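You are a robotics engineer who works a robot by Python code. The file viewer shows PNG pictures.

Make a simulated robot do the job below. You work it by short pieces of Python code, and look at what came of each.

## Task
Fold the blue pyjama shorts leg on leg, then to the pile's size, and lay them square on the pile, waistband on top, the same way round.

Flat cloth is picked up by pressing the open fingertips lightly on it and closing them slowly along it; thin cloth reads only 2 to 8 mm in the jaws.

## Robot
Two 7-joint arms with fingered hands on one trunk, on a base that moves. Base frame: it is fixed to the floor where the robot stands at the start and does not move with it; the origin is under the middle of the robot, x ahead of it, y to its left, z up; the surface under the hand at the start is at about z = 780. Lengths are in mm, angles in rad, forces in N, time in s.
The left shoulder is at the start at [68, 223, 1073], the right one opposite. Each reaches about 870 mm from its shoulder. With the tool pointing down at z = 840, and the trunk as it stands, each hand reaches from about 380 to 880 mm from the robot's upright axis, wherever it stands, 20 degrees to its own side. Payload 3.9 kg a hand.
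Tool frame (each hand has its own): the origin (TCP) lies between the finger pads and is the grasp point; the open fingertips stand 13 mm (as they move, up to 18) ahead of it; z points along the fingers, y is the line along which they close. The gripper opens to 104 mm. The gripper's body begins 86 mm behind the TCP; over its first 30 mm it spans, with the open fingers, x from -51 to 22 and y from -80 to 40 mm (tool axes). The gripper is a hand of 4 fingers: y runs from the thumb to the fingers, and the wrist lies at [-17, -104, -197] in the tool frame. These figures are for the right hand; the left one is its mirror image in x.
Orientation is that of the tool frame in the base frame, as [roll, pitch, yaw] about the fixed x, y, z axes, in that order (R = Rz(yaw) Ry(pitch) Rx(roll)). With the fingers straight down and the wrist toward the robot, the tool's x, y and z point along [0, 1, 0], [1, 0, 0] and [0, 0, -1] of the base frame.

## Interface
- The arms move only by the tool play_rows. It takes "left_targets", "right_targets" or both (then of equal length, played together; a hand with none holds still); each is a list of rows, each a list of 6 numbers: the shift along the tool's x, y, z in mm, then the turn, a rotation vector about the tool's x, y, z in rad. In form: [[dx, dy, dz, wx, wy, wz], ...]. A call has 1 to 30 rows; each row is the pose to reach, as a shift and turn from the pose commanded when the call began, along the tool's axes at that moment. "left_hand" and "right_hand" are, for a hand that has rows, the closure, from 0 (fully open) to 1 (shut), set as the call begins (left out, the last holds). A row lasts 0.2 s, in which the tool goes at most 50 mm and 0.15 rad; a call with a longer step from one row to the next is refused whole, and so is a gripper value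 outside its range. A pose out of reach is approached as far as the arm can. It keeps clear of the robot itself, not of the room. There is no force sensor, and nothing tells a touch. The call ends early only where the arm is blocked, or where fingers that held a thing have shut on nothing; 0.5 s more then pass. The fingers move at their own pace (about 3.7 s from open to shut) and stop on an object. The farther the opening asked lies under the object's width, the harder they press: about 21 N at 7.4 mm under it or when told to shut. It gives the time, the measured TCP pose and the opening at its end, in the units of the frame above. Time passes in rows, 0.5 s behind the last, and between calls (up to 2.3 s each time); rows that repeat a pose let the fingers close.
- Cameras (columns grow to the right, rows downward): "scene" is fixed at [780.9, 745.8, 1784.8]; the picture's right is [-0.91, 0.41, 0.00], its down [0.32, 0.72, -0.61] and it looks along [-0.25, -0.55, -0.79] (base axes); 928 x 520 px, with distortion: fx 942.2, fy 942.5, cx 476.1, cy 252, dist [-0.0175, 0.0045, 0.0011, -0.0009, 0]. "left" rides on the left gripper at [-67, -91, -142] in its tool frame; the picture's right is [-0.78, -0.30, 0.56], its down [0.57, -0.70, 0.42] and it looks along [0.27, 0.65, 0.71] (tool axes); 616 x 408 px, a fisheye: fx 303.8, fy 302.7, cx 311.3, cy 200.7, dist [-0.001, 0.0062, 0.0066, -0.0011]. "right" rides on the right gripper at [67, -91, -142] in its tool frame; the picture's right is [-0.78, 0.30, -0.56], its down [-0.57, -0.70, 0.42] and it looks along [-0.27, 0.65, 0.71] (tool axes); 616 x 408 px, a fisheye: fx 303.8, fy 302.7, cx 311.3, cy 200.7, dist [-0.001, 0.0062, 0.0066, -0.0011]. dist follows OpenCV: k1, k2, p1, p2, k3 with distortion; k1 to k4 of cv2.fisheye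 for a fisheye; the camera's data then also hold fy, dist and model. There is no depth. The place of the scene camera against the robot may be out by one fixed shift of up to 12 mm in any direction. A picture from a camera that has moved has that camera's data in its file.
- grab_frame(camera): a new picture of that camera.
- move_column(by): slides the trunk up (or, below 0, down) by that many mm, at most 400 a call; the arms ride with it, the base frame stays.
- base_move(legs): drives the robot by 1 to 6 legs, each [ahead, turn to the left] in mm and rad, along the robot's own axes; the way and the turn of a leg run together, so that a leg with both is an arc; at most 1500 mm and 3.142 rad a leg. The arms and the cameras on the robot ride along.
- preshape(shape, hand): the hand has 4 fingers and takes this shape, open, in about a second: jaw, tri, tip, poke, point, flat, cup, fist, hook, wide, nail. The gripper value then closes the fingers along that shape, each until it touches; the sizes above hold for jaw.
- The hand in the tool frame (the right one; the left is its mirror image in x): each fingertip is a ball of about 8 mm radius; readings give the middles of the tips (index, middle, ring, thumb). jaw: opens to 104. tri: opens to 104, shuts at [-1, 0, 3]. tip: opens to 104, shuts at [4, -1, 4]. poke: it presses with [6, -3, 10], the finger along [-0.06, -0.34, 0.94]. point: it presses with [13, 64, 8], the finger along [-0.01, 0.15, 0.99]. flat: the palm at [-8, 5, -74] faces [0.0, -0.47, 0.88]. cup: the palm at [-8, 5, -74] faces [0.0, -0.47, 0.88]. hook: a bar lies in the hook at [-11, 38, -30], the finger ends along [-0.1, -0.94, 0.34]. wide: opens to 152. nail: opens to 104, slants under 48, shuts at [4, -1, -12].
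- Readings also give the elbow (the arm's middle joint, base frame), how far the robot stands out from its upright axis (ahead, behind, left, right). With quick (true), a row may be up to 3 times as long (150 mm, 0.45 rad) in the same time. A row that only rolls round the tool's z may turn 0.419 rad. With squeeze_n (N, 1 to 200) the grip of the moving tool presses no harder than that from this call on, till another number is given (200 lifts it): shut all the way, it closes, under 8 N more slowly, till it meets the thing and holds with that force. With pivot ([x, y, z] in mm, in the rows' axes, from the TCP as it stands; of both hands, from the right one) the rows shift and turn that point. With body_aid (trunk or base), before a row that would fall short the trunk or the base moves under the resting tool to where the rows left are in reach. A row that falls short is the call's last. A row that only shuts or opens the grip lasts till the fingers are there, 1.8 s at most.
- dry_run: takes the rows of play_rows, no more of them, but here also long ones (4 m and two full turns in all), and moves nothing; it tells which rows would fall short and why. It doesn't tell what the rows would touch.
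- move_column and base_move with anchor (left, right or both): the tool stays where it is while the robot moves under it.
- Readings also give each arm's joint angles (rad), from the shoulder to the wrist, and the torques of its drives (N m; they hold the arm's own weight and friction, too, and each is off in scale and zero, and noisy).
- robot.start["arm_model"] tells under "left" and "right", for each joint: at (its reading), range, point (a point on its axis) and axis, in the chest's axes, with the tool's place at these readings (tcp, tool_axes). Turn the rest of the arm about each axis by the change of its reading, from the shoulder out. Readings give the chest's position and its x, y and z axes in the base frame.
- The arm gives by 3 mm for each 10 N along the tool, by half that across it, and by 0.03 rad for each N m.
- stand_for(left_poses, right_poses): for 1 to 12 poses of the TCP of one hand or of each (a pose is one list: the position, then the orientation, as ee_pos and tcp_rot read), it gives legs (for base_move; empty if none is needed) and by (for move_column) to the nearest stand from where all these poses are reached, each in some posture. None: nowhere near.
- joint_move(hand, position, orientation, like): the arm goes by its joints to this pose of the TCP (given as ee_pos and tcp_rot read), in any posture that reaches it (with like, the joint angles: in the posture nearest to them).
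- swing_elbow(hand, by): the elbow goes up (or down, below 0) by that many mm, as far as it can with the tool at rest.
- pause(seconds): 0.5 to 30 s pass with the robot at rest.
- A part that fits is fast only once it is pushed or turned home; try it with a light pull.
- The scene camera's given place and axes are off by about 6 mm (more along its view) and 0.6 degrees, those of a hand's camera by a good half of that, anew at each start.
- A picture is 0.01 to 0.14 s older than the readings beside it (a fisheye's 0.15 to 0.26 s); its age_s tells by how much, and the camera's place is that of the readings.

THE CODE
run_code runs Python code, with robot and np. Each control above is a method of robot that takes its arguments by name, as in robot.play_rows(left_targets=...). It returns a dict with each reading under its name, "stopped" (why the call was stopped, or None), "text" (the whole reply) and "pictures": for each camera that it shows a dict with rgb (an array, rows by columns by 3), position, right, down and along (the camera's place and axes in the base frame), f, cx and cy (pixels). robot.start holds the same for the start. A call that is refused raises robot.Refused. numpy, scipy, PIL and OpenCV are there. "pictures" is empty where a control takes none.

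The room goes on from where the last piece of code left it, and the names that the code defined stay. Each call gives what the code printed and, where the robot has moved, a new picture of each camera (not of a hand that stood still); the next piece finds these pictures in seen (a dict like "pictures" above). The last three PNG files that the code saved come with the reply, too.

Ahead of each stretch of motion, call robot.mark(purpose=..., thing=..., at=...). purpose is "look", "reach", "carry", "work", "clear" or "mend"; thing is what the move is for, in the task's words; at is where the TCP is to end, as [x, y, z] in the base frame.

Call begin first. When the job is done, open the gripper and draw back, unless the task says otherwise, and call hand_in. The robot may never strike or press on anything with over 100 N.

Request:
begin()

```text
The code runs in /workdir/runs/start0.
clock: 0.0
left_ee_pos: [446.5, 409.5, 1045.3]
left_tcp_rot: [-3.138, 0.005, 1.562]
left_width: 103.8
left_shape: jaw
left_fingertips: [[-12.0, 59.4, 2.7], [10.4, 59.3, 3.5], [35.2, 60.2, -0.6], [-0.4, -60.9, 0.6]]
left_joint angles: [-0.08, 1.326, 0.693, 2.246, 1.422, -1.642, 0.489]
left_joint torques: [6.06, 10.72, 7.38, -0.08, -0.91, 0.7, -0.04]
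left_elbow: [81.1, 507.8, 1021.2]
right_ee_pos: [564.5, -24.1, 1002.3]
right_tcp_rot: [-3.136, 0.0, 1.573]
right_width: 103.8
right_shape: jaw
right_fingertips: [[11.4, 58.9, 2.8], [-10.5, 59.9, 3.6], [-34.9, 59.4, -0.9], [-0.1, -59.7, 1.3]]
right_joint angles: [1.379, 0.833, -0.82, 1.712, -2.1, 1.655, -2.129]
right_joint torques: [13.62, 3.73, 6.25, -2.63, -0.19, -0.6, -0.16]
right_elbow: [349.0, -350.1, 1099.0]
trunk travel left (down, up): [-526.0, 414.0]
robot x, y, heading: [-2.7, -0.6, 0.005]
stands out: [640.0, 240.0, 580.0, 420.0]
chest position: [0.3, -0.1, 1073.4]
chest axes: [[1.0, 0.0, -0.0002], [0.0, 1.0, -0.0001], [0.0002, 0.0001, 1.0]]
at 0 s; pictures: scene, right, left
```

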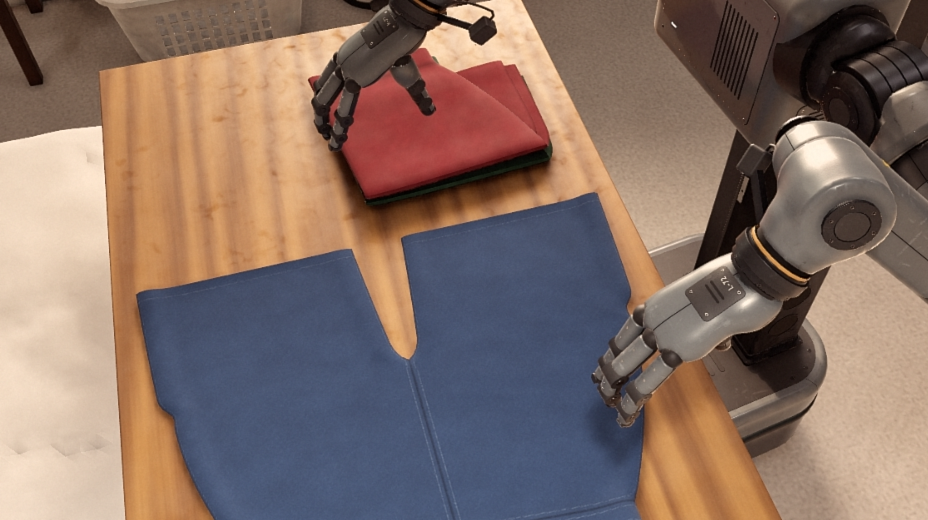

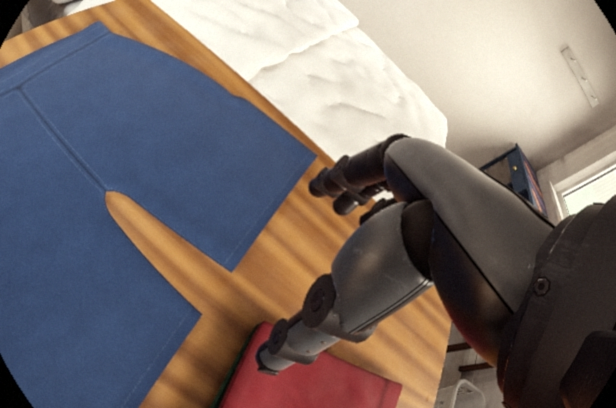

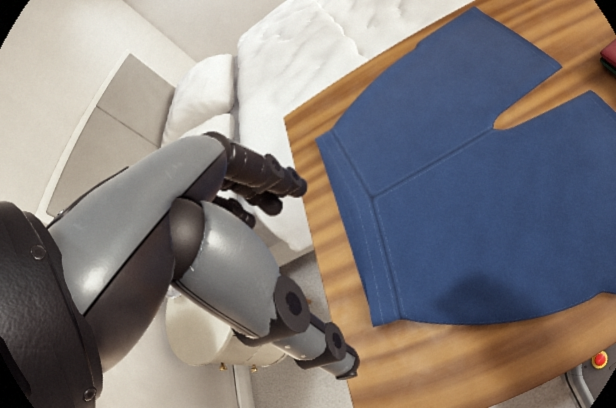

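```python
import numpy as np, cv2, json
from PIL import Image
S=robot.start
print(S.keys())
for k,v in S['pictures'].items():
    print(k,{a:(b if a!='rgb' else b.shape) for a,b in v.items()})
print(json.dumps(S['arm_model'],default=lambda o:np.asarray(o).tolist()))
print([m for m in dir(robot) if not m.startswith('_')])
for k,v in S['pictures'].items():
    im=Image.fromarray(v['rgb']); im=im.resize((im.width*2,im.height*2),Image.LANCZOS); im.save(f'start_{k}.png')
```

```text
dict_keys(['stopped', 'text', 'clock', 'left_ee_pos', 'left_tcp_rot', 'left_width', 'left_shape', 'left_fingertips', 'left_joint angles', 'left_joint torques', 'left_elbow', 'right_ee_pos', 'right_tcp_rot', 'right_width', 'right_shape', 'right_fingertips', 'right_joint angles', 'right_joint torques', 'right_elbow', 'trunk travel left (down, up)', 'robot x, y, heading', 'stands out', 'chest position', 'chest axes', 'pictures', 'arm_model'])
scene {'position': array([ 780.9,  745.8, 1784.8]), 'right': array([-0.9125,  0.409 ,  0.    ]), 'down': array([ 0.3248,  0.7245, -0.608 ]), 'along': array([-0.2487, -0.5548, -0.7939]), 'f': 942.2, 'cx': 476.1, 'cy': 252.0, 'fy': 942.5, 'dist': array([-0.0175,  0.0045,  0.0011, -0.0009,  0.    ]), 'model': 'radial', 'age_s': 0.107, 'rgb': (520, 928, 3)}
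right {'position': array([ 474.7,   43.7, 1145.6]), 'right': array([ 0.3004, -0.7753,  0.5556]), 'down': array([-0.7027, -0.5738, -0.4207]), 'along': array([ 0.645 , -0.264 , -0.7172]), 'f': 303.8, 'cx': 311.3, 'cy': 200.7, 'fy': 302.7, 'dist': array([-0.001 ,  0.0062,  0.0066, -0.0011]), 'model': 'fisheye', 'age_s': 0.222, 'rgb': (408, 616, 3)}
left {'position': array([ 355.6,  343.6, 1188.8]), 'right': array([-0.3046, -0.776 , -0.5523]), 'down': array([-0.6978,  0.5765, -0.4251]), 'along': array([ 0.6482,  0.2559, -0.7171]), 'f': 303.8, 'cx': 311.3, 'cy': 200.7, 'fy': 302.7, 'dist': array([-0.001 ,  0.0062,  0.0066, -0.0011]), 'model': 'fisheye', 'age_s': 0.216, 'rgb': (408, 616, 3)}
{"left": {"at": [-0.07976, 1.3261, 0.69202, 2.24572, 1.42262, -1.64183, 0.48887], "range": [[-1.15192, 2.96706], [-0.40143, 2.56563], [-2.56563, 2.56563], [0.03491, 2.51327], [-2.86234, 2.86234], [-2.00713, 2.00713], [-3.00197, 3.00197]], "point": [[69.8, 153.4, 0.1], [68.2, 222.9, 0.2], [64.6, 307.0, -20.7], [80.4, 508.5, -52.8], [166.4, 482.9, 16.1], [342.7, 428.1, 169.1], [375.6, 427.6, 125.0]], "axis": [[0.0, -0.9553, -0.2956], [0.9968, 0.0236, -0.076], [0.0413, -0.9697, 0.2406], [0.5837, -0.172, -0.7935], [-0.6589, 0.4707, -0.5867], [-0.3831, -0.8813, -0.2768], [-0.5989, 0.0089, 0.8008]], "slides": [false, false, false, false, false, false, false], "tcp": [446.3, 409.5, -27.8], "tool_axes": [[0.008, 1.0, -0.0051], [1.0, -0.008, -0.0036], [-0.0036, -0.005, -1.0]]}, "right": {"at": [1.37916, 0.83339, -0.82048, 1.71164, -2.09946, 1.65527, -2.12913], "range": [[-1.15192, 2.96706], [-0.40143, 2.56563], [-2.56563, 2.56563], [0.03491, 2.51327], [-2.86234, 2.86234], [-2.00713, 2.00713], [-3.00197, 3.00197]], "point": [[69.8, -153.7, 0.1], [90.0, -218.3, 15.9], [163.3, -264.6, 15.4], [349.2, -349.5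, 25.6], [416.7, -269.8, 68.8], [460.8, -41.2, 126.4], [493.7, -41.2, 82.3]], "axis": [[0.0, -0.9554, 0.2954], [-0.1903, -0.29, -0.9379], [0.8454, -0.5342, -0.0064], [-0.2012, -0.3294, 0.9225], [0.3713, 0.8458, 0.383], [-0.6812, 0.5285, -0.5067], [0.5973, 0.001, -0.802]], "slides": [false, false, false, false, false, false, false], "tcp": [564.1, -24.2, -70.8], "tool_axes": [[-0.0019, 1.0, -0.0001], [1.0, 0.0019, -0.0056], [-0.0056, -0.0001, -1.0]]}}
['Refused', 'start']
at 0 s; pictures: start_scene.png, start_right.png, start_left.png
```

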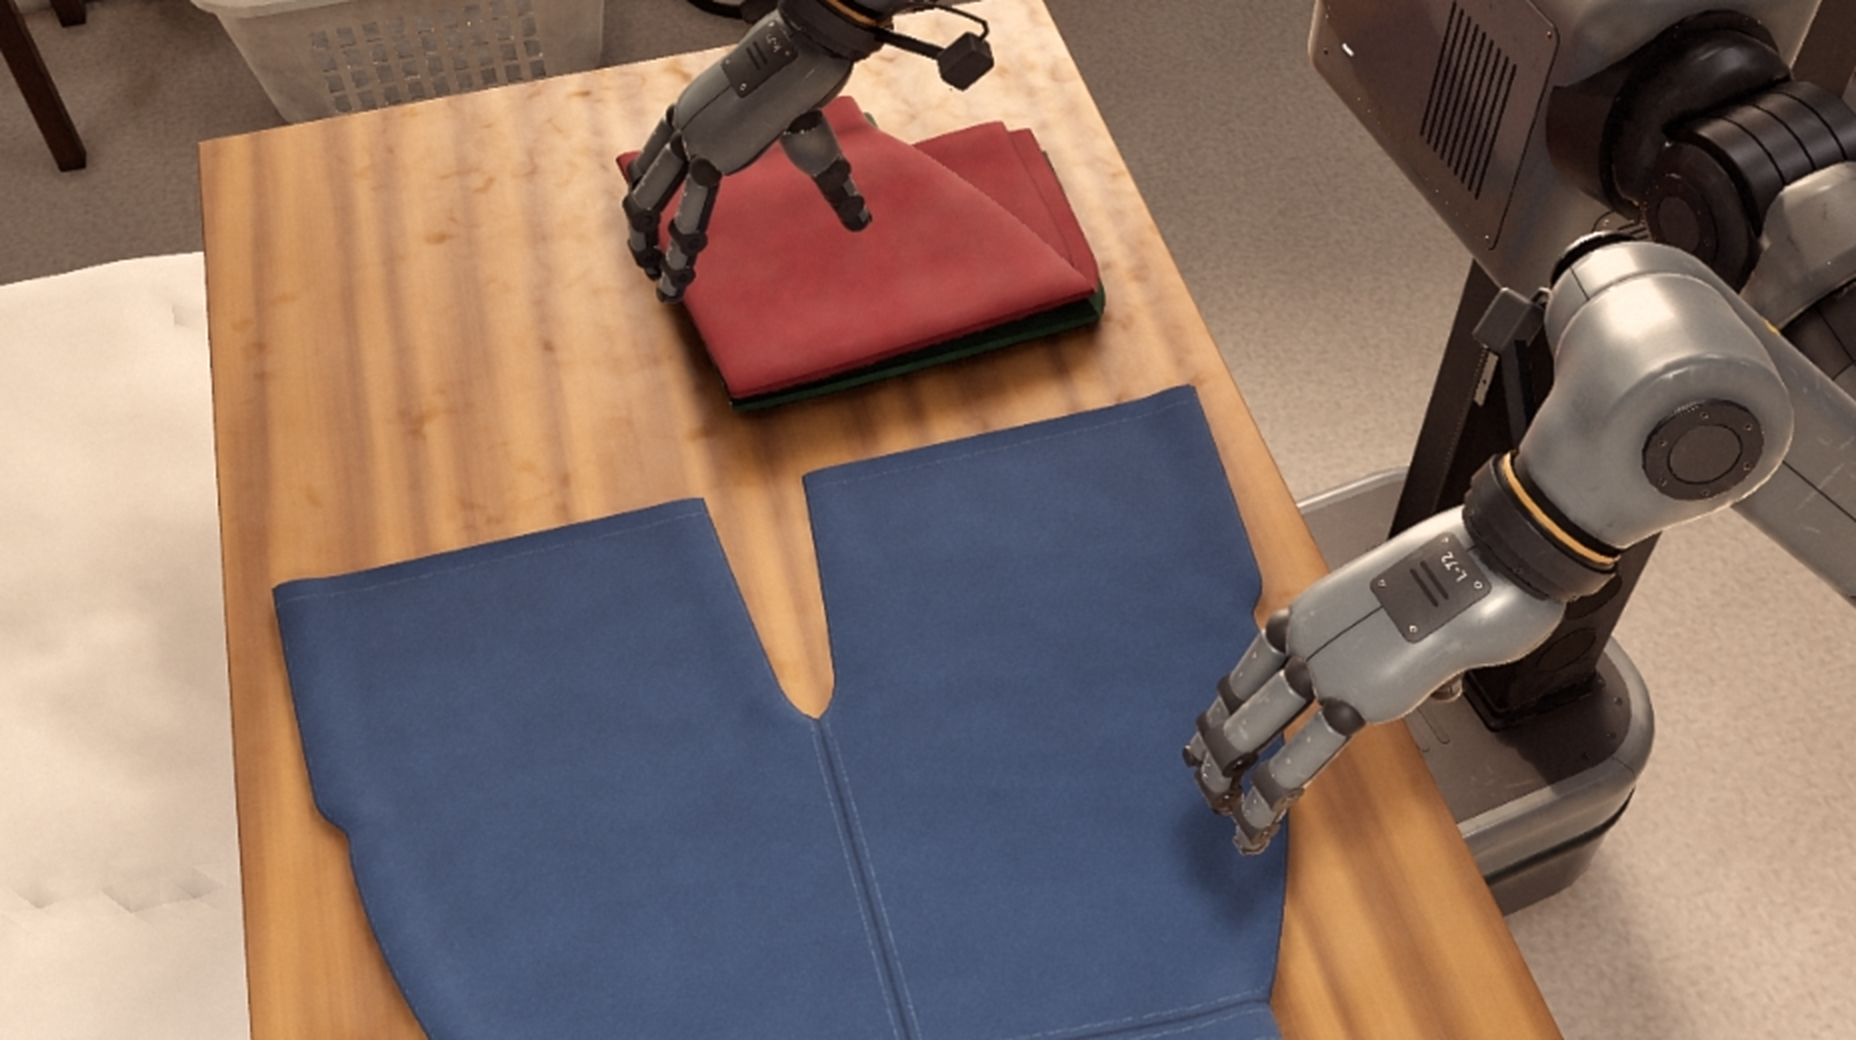

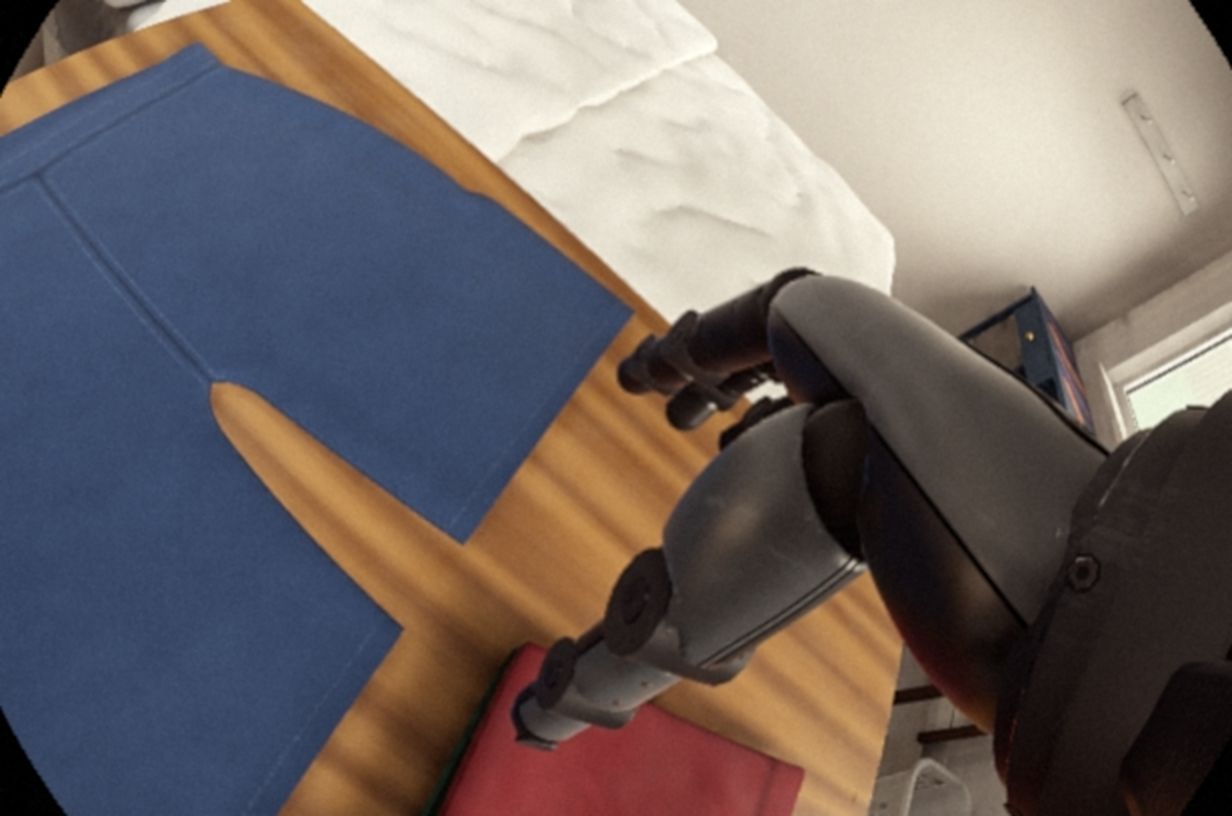

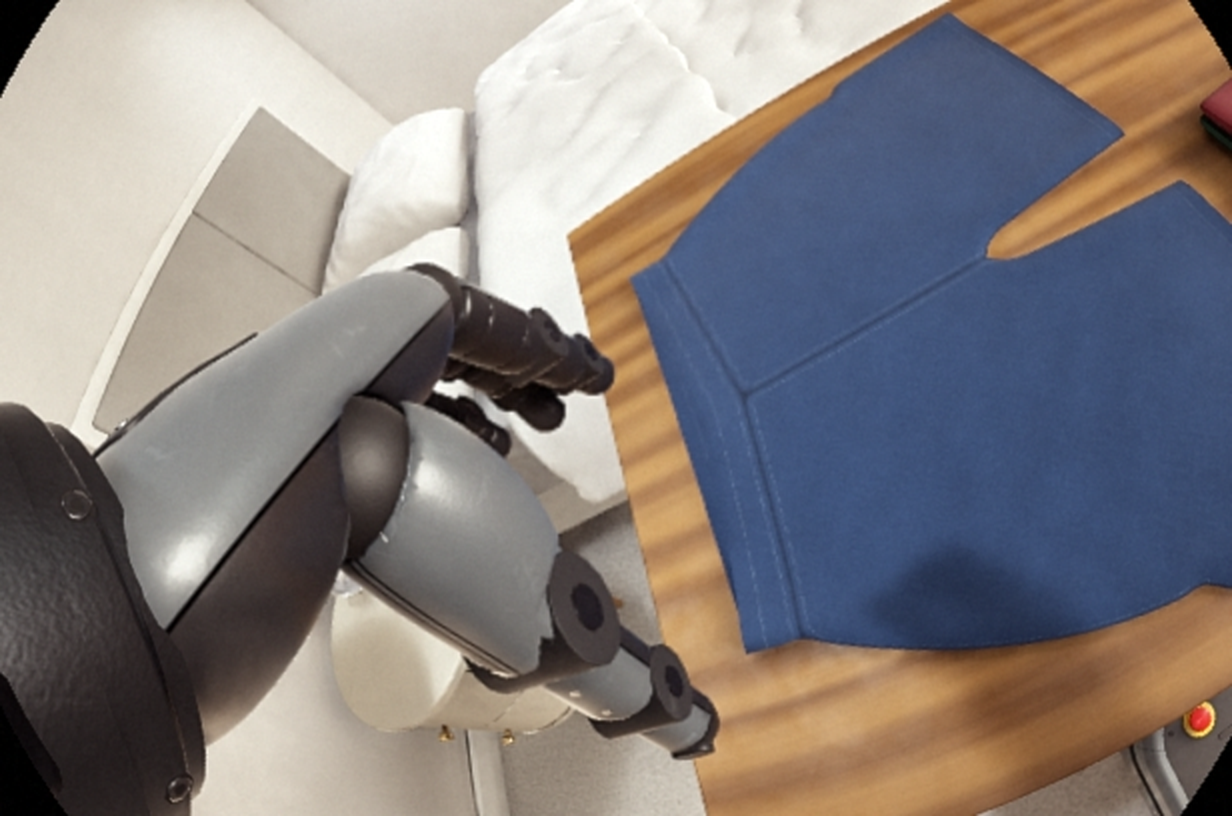

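```python
from scipy.spatial.transform import Rotation as Rot, Slerp
def camR(c):
    R=np.array([c['right'],c['down'],c['along']],float)
    u,s,vt=np.linalg.svd(R); return u@vt
def proj(c,P):
    P=np.asarray(P,float); sh=P.shape[:-1]; P=P.reshape(-1,3)
    X=(P-c['position'])@camR(c).T
    d=c['dist']
    if c['model']=='fisheye':
        r=np.hypot(X[:,0],X[:,1]); th=np.arctan2(r,X[:,2])
        td=th*(1+d[0]*th**2+d[1]*th**4+d[2]*th**6+d[3]*th**8)
        x=X[:,0]/np.maximum(r,1e-9)*td; y=X[:,1]/np.maximum(r,1e-9)*td
        x[th>1.5]=1e3
    else:
        a=X[:,0]/X[:,2]; b=X[:,1]/X[:,2]; r2=a*a+b*b
        k=1+d[0]*r2+d[1]*r2**2+d[4]*r2**3
        x=a*k+2*d[2]*a*b+d[3]*(r2+2*a*a); y=b*k+d[2]*(r2+2*b*b)+2*d[3]*a*b
    return np.stack([c['f']*x+c['cx'],c['fy']*y+c['cy']],-1).reshape(sh+(2,))
def ray(c,uv):
    uv=np.asarray(uv,float).reshape(-1,1,2)
    K=np.array([[c['f'],0,c['cx']],[0,c['fy'],c['cy']],[0,0,1]])
    if c['model']=='fisheye':
        n=cv2.fisheye.undistortPoints(uv,K,np.array(c['dist'],float).reshape(4,1))
    else:
        n=cv2.undistortPoints(uv,K,np.array(c['dist'],float))
    n=n.reshape(-1,2); v=np.c_[n,np.ones(len(n))]@camR(c)
    return v/np.linalg.norm(v,axis=1,keepdims=True)
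def back(c,uv,z=780):
    v=ray(c,uv); t=(z-c['position'][2])/v[:,2]
    return c['position']+v*t[:,None]
def tri(cs,uvs):
    A=np.zeros((3,3));b=np.zeros(3);L=[]
    for c,uv in zip(cs,uvs):
        v=ray(c,uv)[0];M=np.eye(3)-np.outer(v,v);A+=M;b+=M@c['position'];L.append(M)
    p=np.linalg.solve(A,b)
    return p,[round(float(np.linalg.norm(M@(p-c['position']))),1) for M,c in zip(L,cs)]
def ortho(c,z=780,xr=(250,1100),yr=(-500,700),s=1.0,grid=100,name=None,gain=1.0,pts=None):
    # up = +x, left = +y
    xs=np.arange(xr[1],xr[0],-1/s); ys=np.arange(yr[1],yr[0],-1/s)
    X,Y=np.meshgrid(xs,ys,indexing='ij')
    uv=proj(c,np.stack([X,Y,np.full_like(X,z)],-1)).astype(np.float32)
    im=cv2.remap(c['rgb'],uv[...,0],uv[...,1],cv2.INTER_CUBIC)
    im=np.clip(im.astype(float)*gain,0,255).astype(np.uint8)
    if grid:
        ov=im.copy()
        for x in range(int(np.ceil(xr[0]/grid))*grid,int(xr[1])+1,grid):
            r=int(round((xr[1]-x)*s)); cv2.line(ov,(0,r),(im.shape[1],r),(255,255,255),1); cv2.putText(im,str(x),(2,r-3),0,0.45,(0,255,0),1); cv2.putText(ov,str(x),(2,r-3),0,0.45,(0,255,0),1)
        for y in range(int(np.ceil(yr[0]/grid))*grid,int(yr[1])+1,grid):
            q=int(round((yr[1]-y)*s)); cv2.line(ov,(q,0),(q,im.shape[0]),(255,255,255),1); cv2.putText(im,str(y),(q+2,12),0,0.45,(0,255,0),1); cv2.putText(ov,str(y),(q+2,12),0,0.45,(0,255,0),1)
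        im=cv2.addWeighted(im,0.7,ov,0.3,0)
    if pts is not None:
        for p in pts: cv2.circle(im,(int(round((yr[1]-p[1])*s)),int(round((xr[1]-p[0])*s))),3,(255,255,0),-1)
    if name: Image.fromarray(im).save(name)
    return im
P0=S['pictures']
for k in P0: ortho(P0[k],z=782,name=f'o_{k}.png',s=1.2)
# triangulate
f=lambda u,v:((u+.5)/2-.5,(v+.5)/2-.5)
for nm,a in dict(crotch=[(820,719),(213,383),(988,257)],farIn=[(703,498),(464,544),(1125,134)],nearIn=[(804,475),(403,629),(1182,180)],farOut=[(274,587),(634,312),(948,13)]).items():
    cs=[P0['scene'],P0['right'],P0['left']]; uv=[f(*x) for x in a]
    print(nm,tri(cs,uv),[back(c,u,782).round(0) for c,u in zip(cs,uv)])
```

```text
crotch (array([610.74226622, 162.75092814, 785.88817386]), [2.7, 1.0, 2.7]) [array([[610., 163., 782.]]), array([[611., 163., 782.]]), array([[616., 159., 782.]])]
farIn (array([618.66891803, -26.19571941, 789.32453187]), [2.5, 1.0, 2.2]) [array([[618., -29., 782.]]), array([[621., -28., 782.]]), array([[625., -36., 782.]])]
nearIn (array([549.94547453, -17.02525143, 789.85596338]), [3.0, 0.6, 2.5]) [array([[549., -19., 782.]]), array([[551., -19., 782.]]), array([[555., -28., 782.]])]
farOut (array([893.86019939, -64.04711665, 793.04444408]), [1.4, 4.0, 3.0]) [array([[896., -74., 782.]]), array([[901., -65., 782.]]), array([[913., -79., 782.]])]
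at 0 s; pictures: o_scene.png, o_right.png, o_left.png
```

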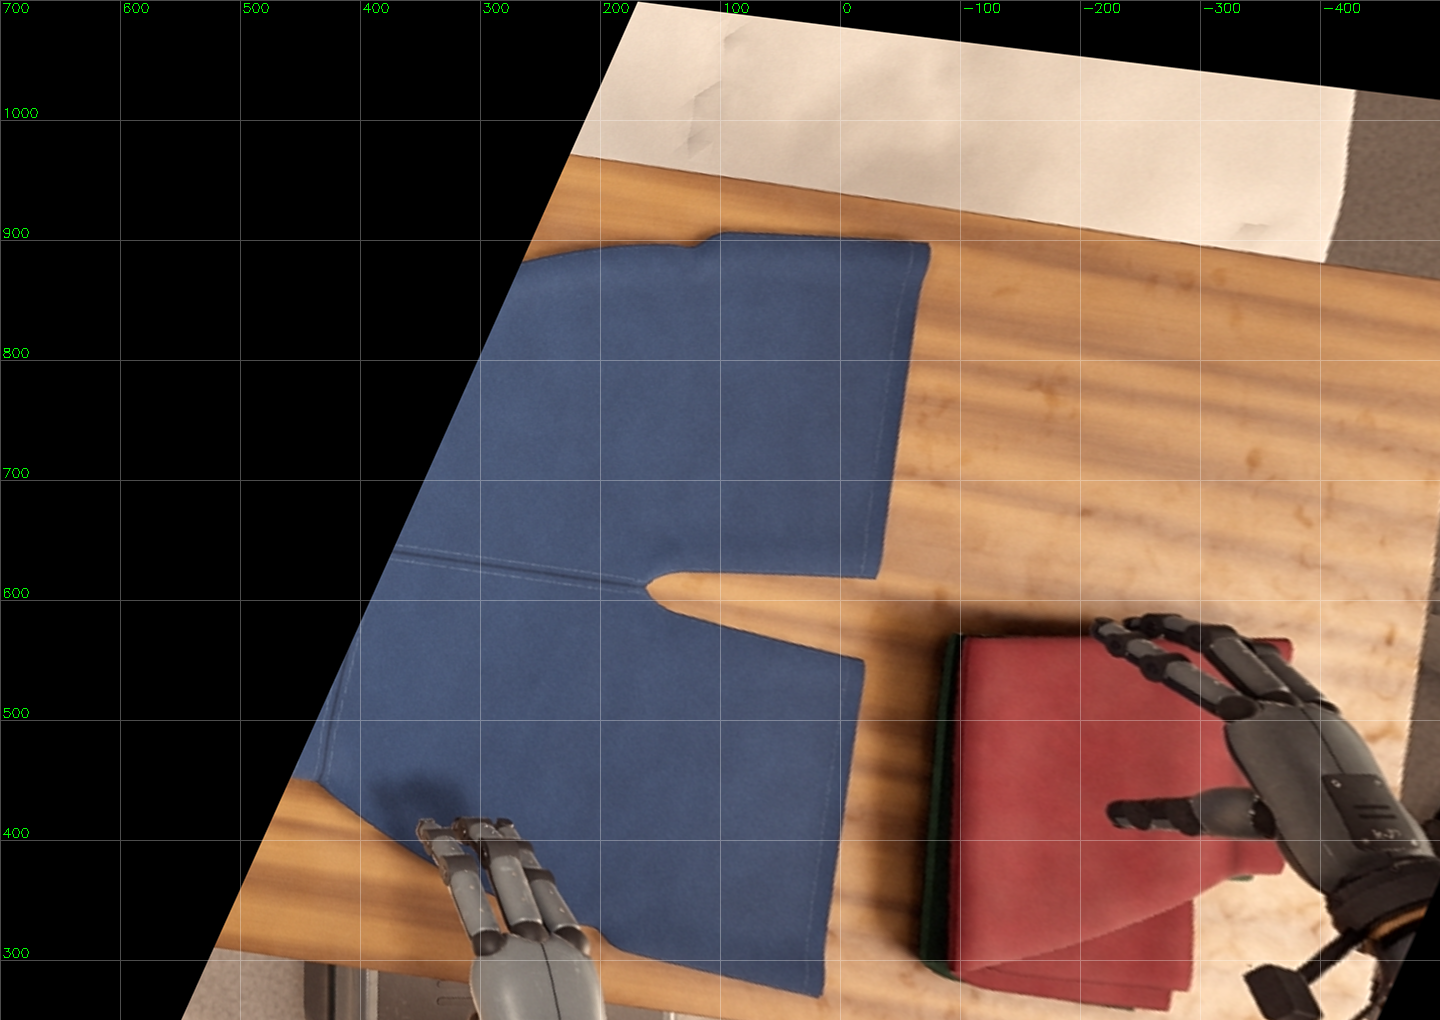

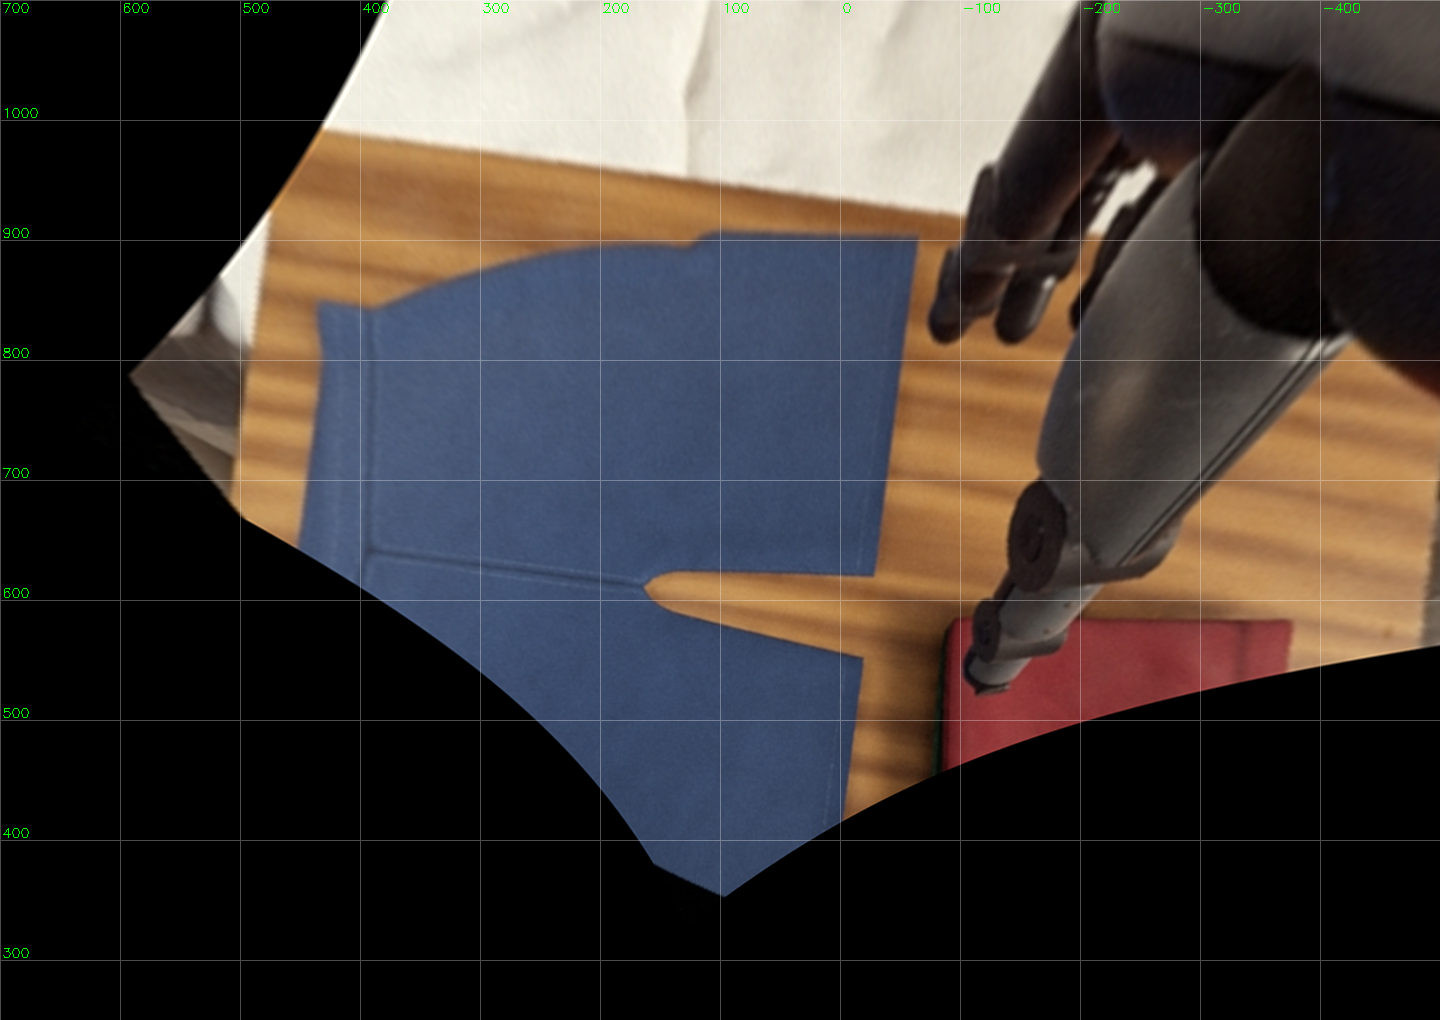

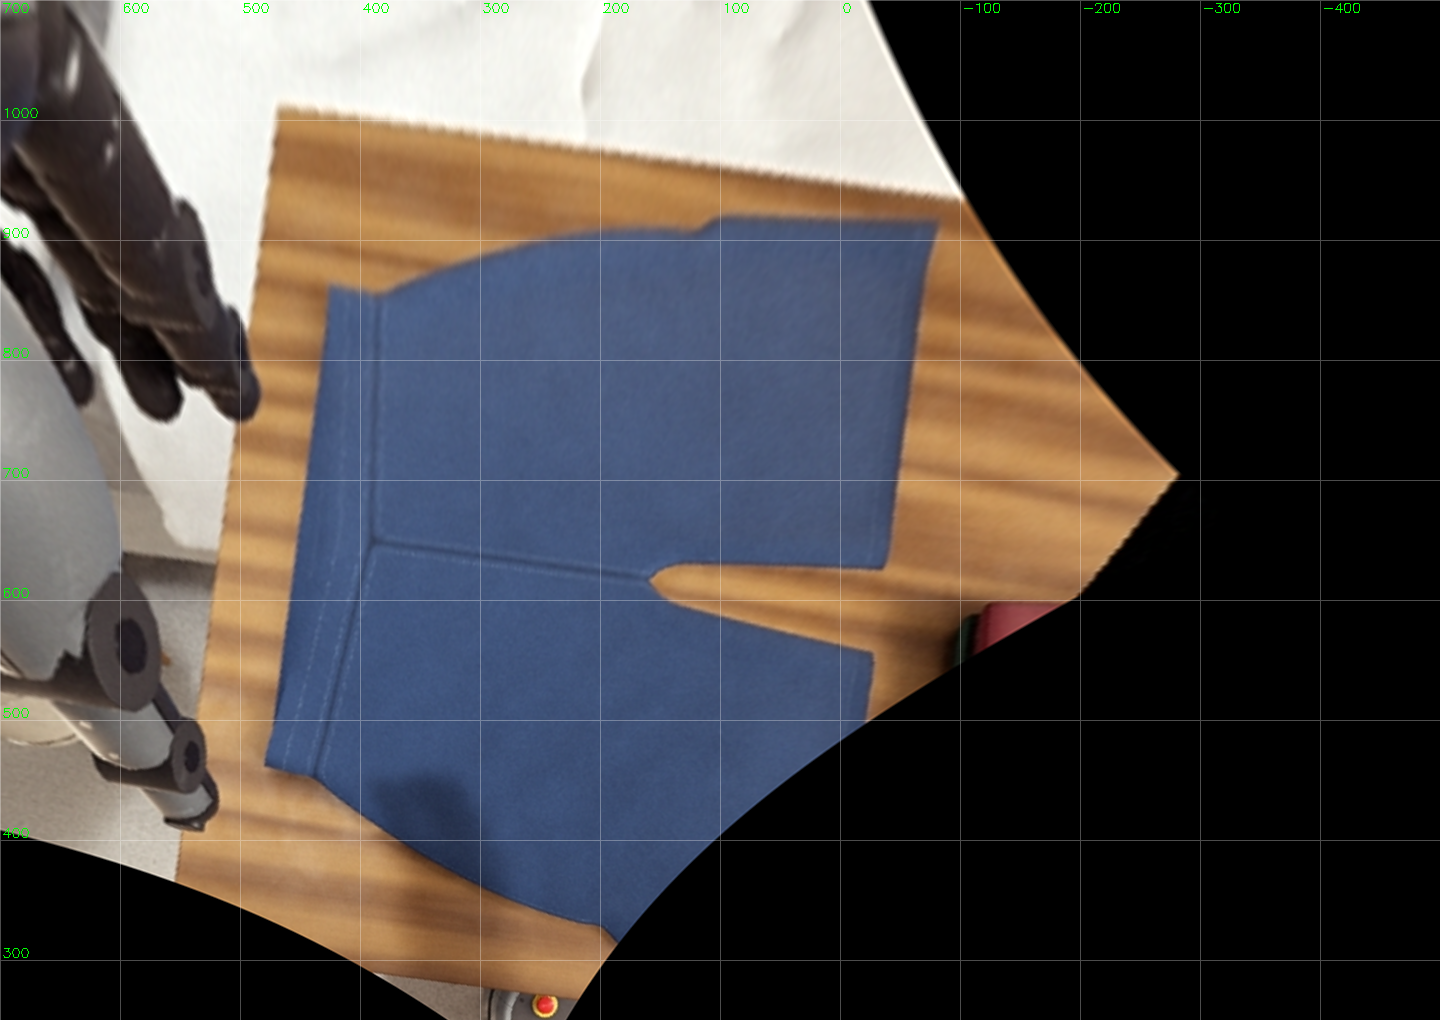

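```python
c=P0['scene']
im=cv2.resize(c['rgb'],None,fx=2,fy=2,interpolation=cv2.INTER_CUBIC)
def dl(im,c,a,b,col,s=2):
    pts=proj(c,np.linspace(a,b,20)); pts=((pts+.5)*s-.5).astype(np.int32); cv2.polylines(im,[pts],False,col,1)
for x,y,col in [(0,0,(0,255,0)),(100,0,(255,255,0)),(-100,0,(0,255,255))]:
    dl(im,c,[x,y,0],[x,y,1300],col)
    for z in range(0,1301,100):
        p=((proj(c,[x,y,z])+.5)*2).astype(int); cv2.circle(im,tuple(p),3,col,-1); cv2.putText(im,str(z),tuple(p),0,0.45,col,1)
for z,col in [(250,(255,0,255))]:
    q=[[240,240,z],[-240,240,z],[-240,-240,z],[240,-240,z],[240,240,z]]
    for a,b in zip(q,q[1:]): dl(im,c,a,b,col)
Image.fromarray(im[:,1000:]).save('a.png')
Image.fromarray(c['rgb'][30:230,290:580]).resize((1450,1000),Image.LANCZOS).save('b.png')
ang=np.radians(-7.5)
print(robot.stand_for(left_poses=[[845,405,795,np.pi,0,np.pi/2+ang]],right_poses=[[890,-40,795,np.pi,0,np.pi/2+ang]]))
print(robot.stand_for(left_poses=[[460,455,805,np.pi,0,np.pi/2+ang]],right_poses=[[280,35,805,np.pi,0,np.pi/2+ang]]))
```

```text
{'stopped': None, 'text': 'legs: [[225.0, 0.0]]\nby: 0.0', 'legs': [[225.0, 0.0]], 'by': 0.0, 'pictures': {}}
{'stopped': None, 'text': 'legs: [[-75.0, 0.0]]\nby: 0.0', 'legs': [[-75.0, 0.0]], 'by': 0.0, 'pictures': {}}
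at 0 s; pictures: scene, a.png, b.png
```

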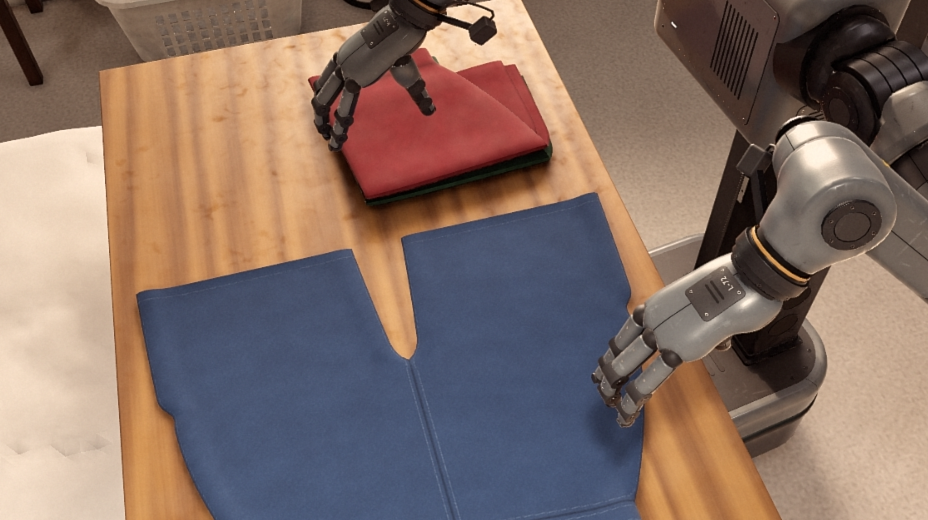

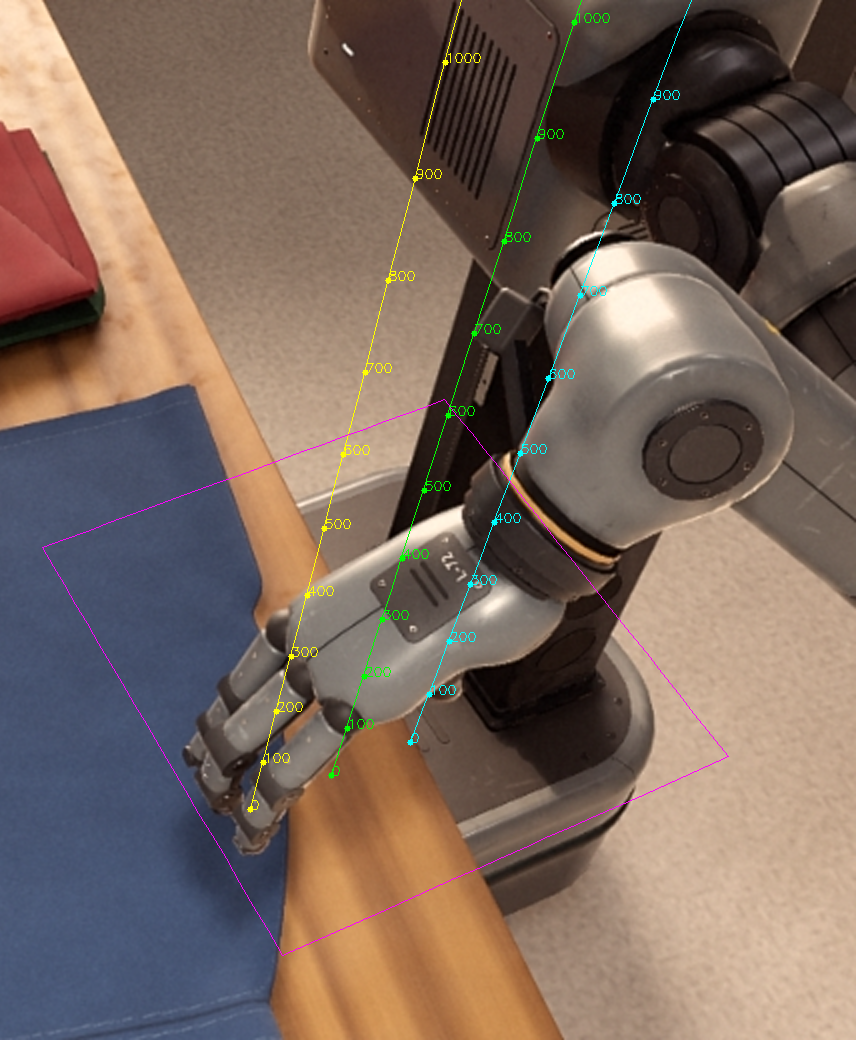

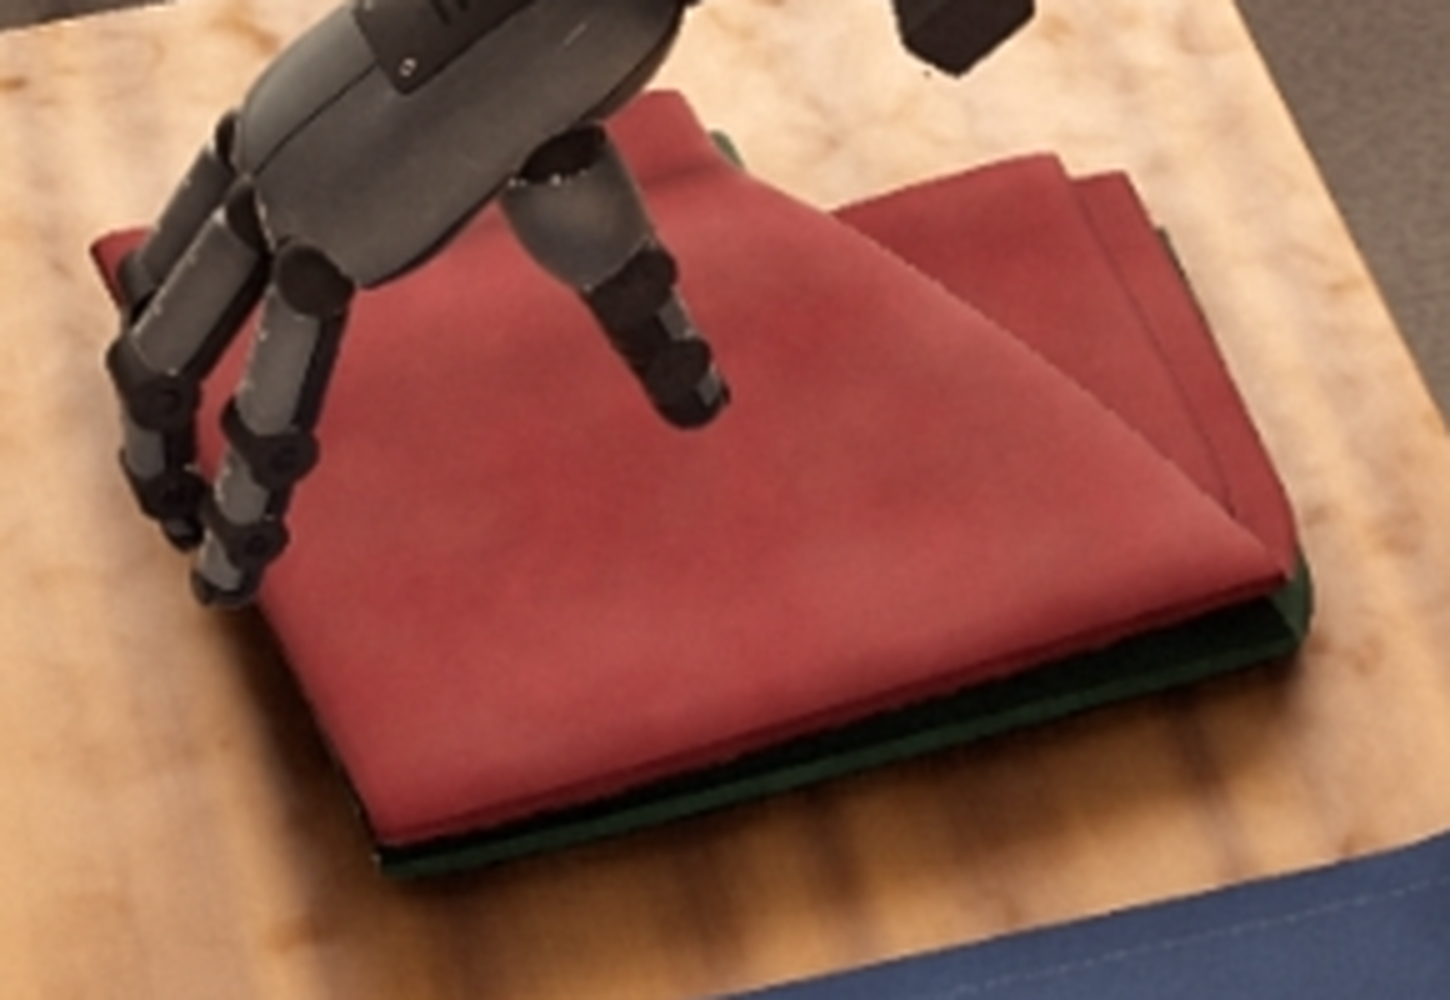

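```python
def Rz(a): return Rot.from_rotvec([0,0,a]).as_matrix()
RD=np.array([[0,1,0],[1,0,0],[0,0,-1.]]).T
def ori(yaw=0,tilt=0,side=0):
    # yaw about vertical (0: tool y = +x); tilt>0: fingers point toward tool +y (thumb low); side: about tool y
    return Rz(yaw)@RD@Rot.from_rotvec([-tilt,0,0]).as_matrix()@Rot.from_rotvec([0,side,0]).as_matrix()
def pose_of(r,h): return np.array(r[h+'_ee_pos'],float),Rot.from_euler('xyz',r[h+'_tcp_rot']).as_matrix()
last=S
cmd={h:pose_of(S,h) for h in('left','right')}
def rows_for(h,poses,frm=None):
    p0,R0=frm or cmd[h]
    return [list(map(float,np.r_[R0.T@(np.asarray(p)-p0),Rot.from_matrix(R0.T@R).as_rotvec()])) for p,R in poses]
def show(r,keys=('clock','left_ee_pos','left_tcp_rot','left_width','right_ee_pos','right_tcp_rot','right_width','robot x, y, heading','chest position','stopped')):
    print({k:(np.round(r[k],3).tolist() if k!='stopped' else r[k]) for k in keys if k in r})
def emu(pose,base):
    bx,by,bh=base; p,R=pose
    return Rz(-bh)@(np.asarray(p,float)-[bx,by,0]),Rz(-bh)@R
def dry(L=None,R=None,base=None):
    kw={}
    if L: kw['left_targets']=rows_for('left',[emu(p,base) if base else p for p in L])
    if R: kw['right_targets']=rows_for('right',[emu(p,base) if base else p for p in R])
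    return robot.dry_run(**kw)
print(ori(0,0.3))
for b in [(120,-8,ang),(150,-10,ang),(180,-12,ang),(120,0,0),(150,0,0)]:
    r=dry([([845,405,880],ori(ang)),([845,405,795],ori(ang))],[([895,-40,880],ori(ang)),([895,-40,795],ori(ang))],b)
    print(b,r['text'])
```

```text
[[ 0.          0.95533649  0.29552021]
 [ 1.          0.          0.        ]
 [ 0.          0.29552021 -0.95533649]]
(120, -8, np.float64(-0.1308996938995747)) right hand would fall short: row 1, 2 (row 1: joint 4 at its end (1 is at the shoulder); short by 4.0 mm and 0.0 rad; another posture of the arm reaches the last pose; with body_aid the robot looks for a place from which the rows are in reach)
left fingertips at the last pose, as now bent (base frame): [[724.0, 492.0, 792.0], [725.0, 515.0, 791.0], [725.0, 539.0, 795.0], [605.0, 504.0, 794.0]]
right fingertips at the last pose, as now bent (base frame): [[831.0, 81.0, 792.0], [832.0, 58.0, 791.0], [831.0, 34.0, 795.0], [712.0, 69.0, 794.0]]
(150, -10, np.float64(-0.1308996938995747)) every row is in reach
left fingertips at the last pose, as now bent (base frame): [[694.0, 490.0, 792.0], [695.0, 513.0, 791.0], [695.0, 537.0, 795.0], [575.0, 502.0, 794.0]]
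right fingertips at the last pose, as now bent (base frame): [[801.0, 79.0, 792.0], [802.0, 56.0, 791.0], [801.0, 32.0, 795.0], [682.0, 67.0, 794.0]]
(180, -12, np.float64(-0.1308996938995747)) every row is in reach
left fingertips at the last pose, as now bent (base frame): [[664.0, 488.0, 792.0], [665.0, 511.0, 791.0], [665.0, 535.0, 795.0], [545.0, 500.0, 794.0]]
right fingertips at the last pose, as now bent (base frame): [[771.0, 77.0, 792.0], [772.0, 54.0, 791.0], [771.0, 30.0, 795.0], [652.0, 65.0, 794.0]]
(120, 0, 0) every row is in reach
left fingertips at the last pose, as now bent (base frame): [[782.0, 385.0, 792.0], [786.0, 408.0, 791.0], [789.0, 432.0, 795.0], [665.0, 413.0, 794.0]]
right fingertips at the last pose, as now bent (base frame): [[835.0, -36.0, 792.0], [833.0, -59.0, 791.0], [829.0, -83.0, 795.0], [715.0, -33.0, 794.0]]
(150, 0, 0) every row is in reach
left fingertips at the last pose, as now bent (base frame): [[752.0, 385.0, 792.0], [756.0, 408.0, 791.0], [759.0, 432.0, 795.0], [635.0, 413.0, 794.0]]
right fingertips at the last pose, as now bent (base frame): [[805.0, -36.0, 792.0], [803.0, -59.0, 791.0], [799.0, -83.0, 795.0], [685.0, -32.0, 794.0]]
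at 0 s; pictures: scene
```

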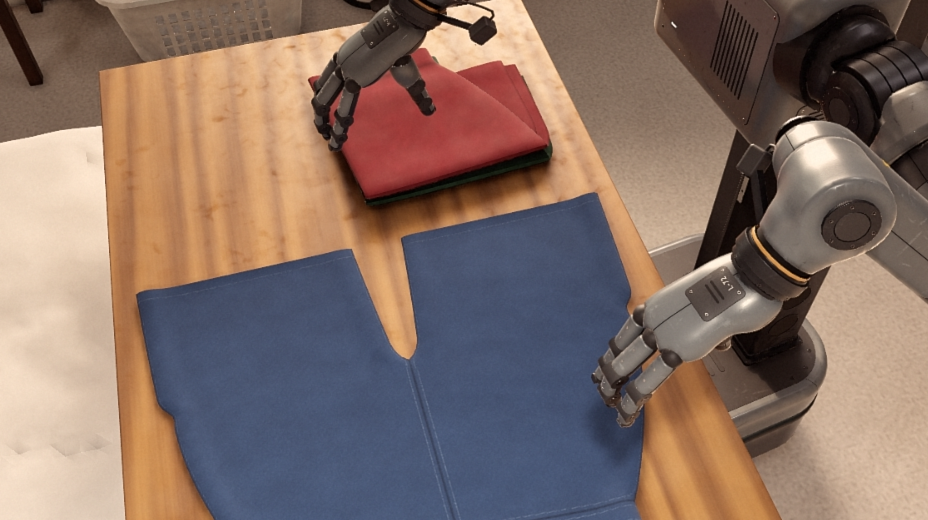

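```python
from scipy.optimize import least_squares
c=P0['scene']
r=least_squares(lambda q:np.r_[proj(c,[q[0],-q[1],q[2]])-[658,31],proj(c,[q[0],q[1],q[2]])-[746,123]],[100,80,950]);print(r.x,r.fun)
print('column foot',back(c,[[733,346],[748,363],[800,343]],250))
for b in [(-20,14,ang),(-50,18,ang),(-90,22,ang)]:
  for t in (0,0.35):
    r=dry([([560,440,950],ori(ang)),([470,450,810],ori(ang,t))],[([450,10,1000],ori(ang)),([290,35,810],ori(ang,t))],b)
    print(b,t,r['text'].split('left fingertips')[0])
```

```text
[118.36182122 103.00657236 931.87418595] [ 2.2769845  -1.99138621 -2.08194728  1.81439249]
column foot [[ -55.22120177   79.99085533  250.        ]
 [ -60.11187174  123.28528261  250.        ]
 [-176.49060543  127.0729945   250.        ]]
(-20, 14, np.float64(-0.1308996938995747)) 0 every row is in reach

(-20, 14, np.float64(-0.1308996938995747)) 0.35 right hand would fall short: row 2 (row 2: the arm would meet the robot's body; short by 47.0 mm and 0.07 rad; the last pose is in reach with the trunk moved by 150.0 mm; with body_aid the robot looks for a place from which the rows are in reach)

(-50, 18, np.float64(-0.1308996938995747)) 0 every row is in reach

(-50, 18, np.float64(-0.1308996938995747)) 0.35 right hand would fall short: row 2 (row 2: the arm would meet the robot's body; short by 11.0 mm and 0.017 rad; the last pose is in reach with the trunk moved by 100.0 mm; with body_aid the robot looks for a place from which the rows are in reach)

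(-90, 22, np.float64(-0.1308996938995747)) 0 every row is in reach

(-90, 22, np.float64(-0.1308996938995747)) 0.35 every row is in reach
at 0 s; pictures: scene
```

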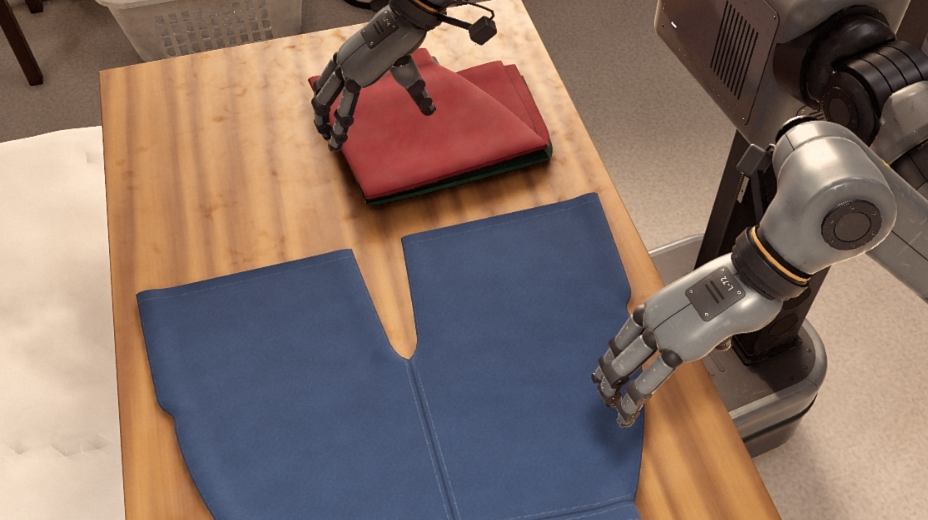

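```python
robot.mark(purpose="reach",thing="far leg of the blue pyjama shorts",at=[895,-40,795])
r=robot.base_move(legs=[[170,-0.135]]); last=r; print(r['text'])
```

```text
clock: 2.1
left_ee_pos: [666.9, 332.6, 1045.7]
left_tcp_rot: [-3.138, 0.005, 1.424]
left_width: 103.8
left_shape: jaw
left_fingertips: [[-12.0, 59.4, 2.7], [10.4, 59.3, 3.5], [35.2, 60.2, -0.6], [-0.4, -60.9, 0.6]]
left_joint angles: [-0.079, 1.326, 0.691, 2.244, 1.422, -1.641, 0.489]
left_joint torques: [6.37, 10.55, 7.25, 0.38, -1.06, 0.68, -0.03]
left_elbow: [318.8, 481.0, 1021.0]
right_ee_pos: [723.4, -113.3, 1002.9]
right_tcp_rot: [-3.136, 0.0, 1.434]
right_width: 103.8
right_shape: jaw
right_fingertips: [[11.4, 58.9, 2.8], [-10.5, 59.9, 3.6], [-34.4, 59.7, 0.2], [-0.1, -59.7, 1.3]]
right_joint angles: [1.379, 0.833, -0.82, 1.71, -2.1, 1.656, -2.129]
right_joint torques: [13.33, 3.68, 5.99, -3.1, -0.29, -0.69, -0.17]
right_elbow: [466.0, -406.1, 1099.0]
trunk travel left (down, up): [-526.0, 414.0]
robot x, y, heading: [167.5, -12.7, -0.132]
stands out: [640.0, 240.0, 580.0, 420.0]
chest position: [167.8, -11.4, 1073.4]
chest axes: [[0.9904, -0.1383, 0.0008], [0.1383, 0.9904, -0.0001], [-0.0008, 0.0002, 1.0]]
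at 2 s; pictures: scene, right, left
```

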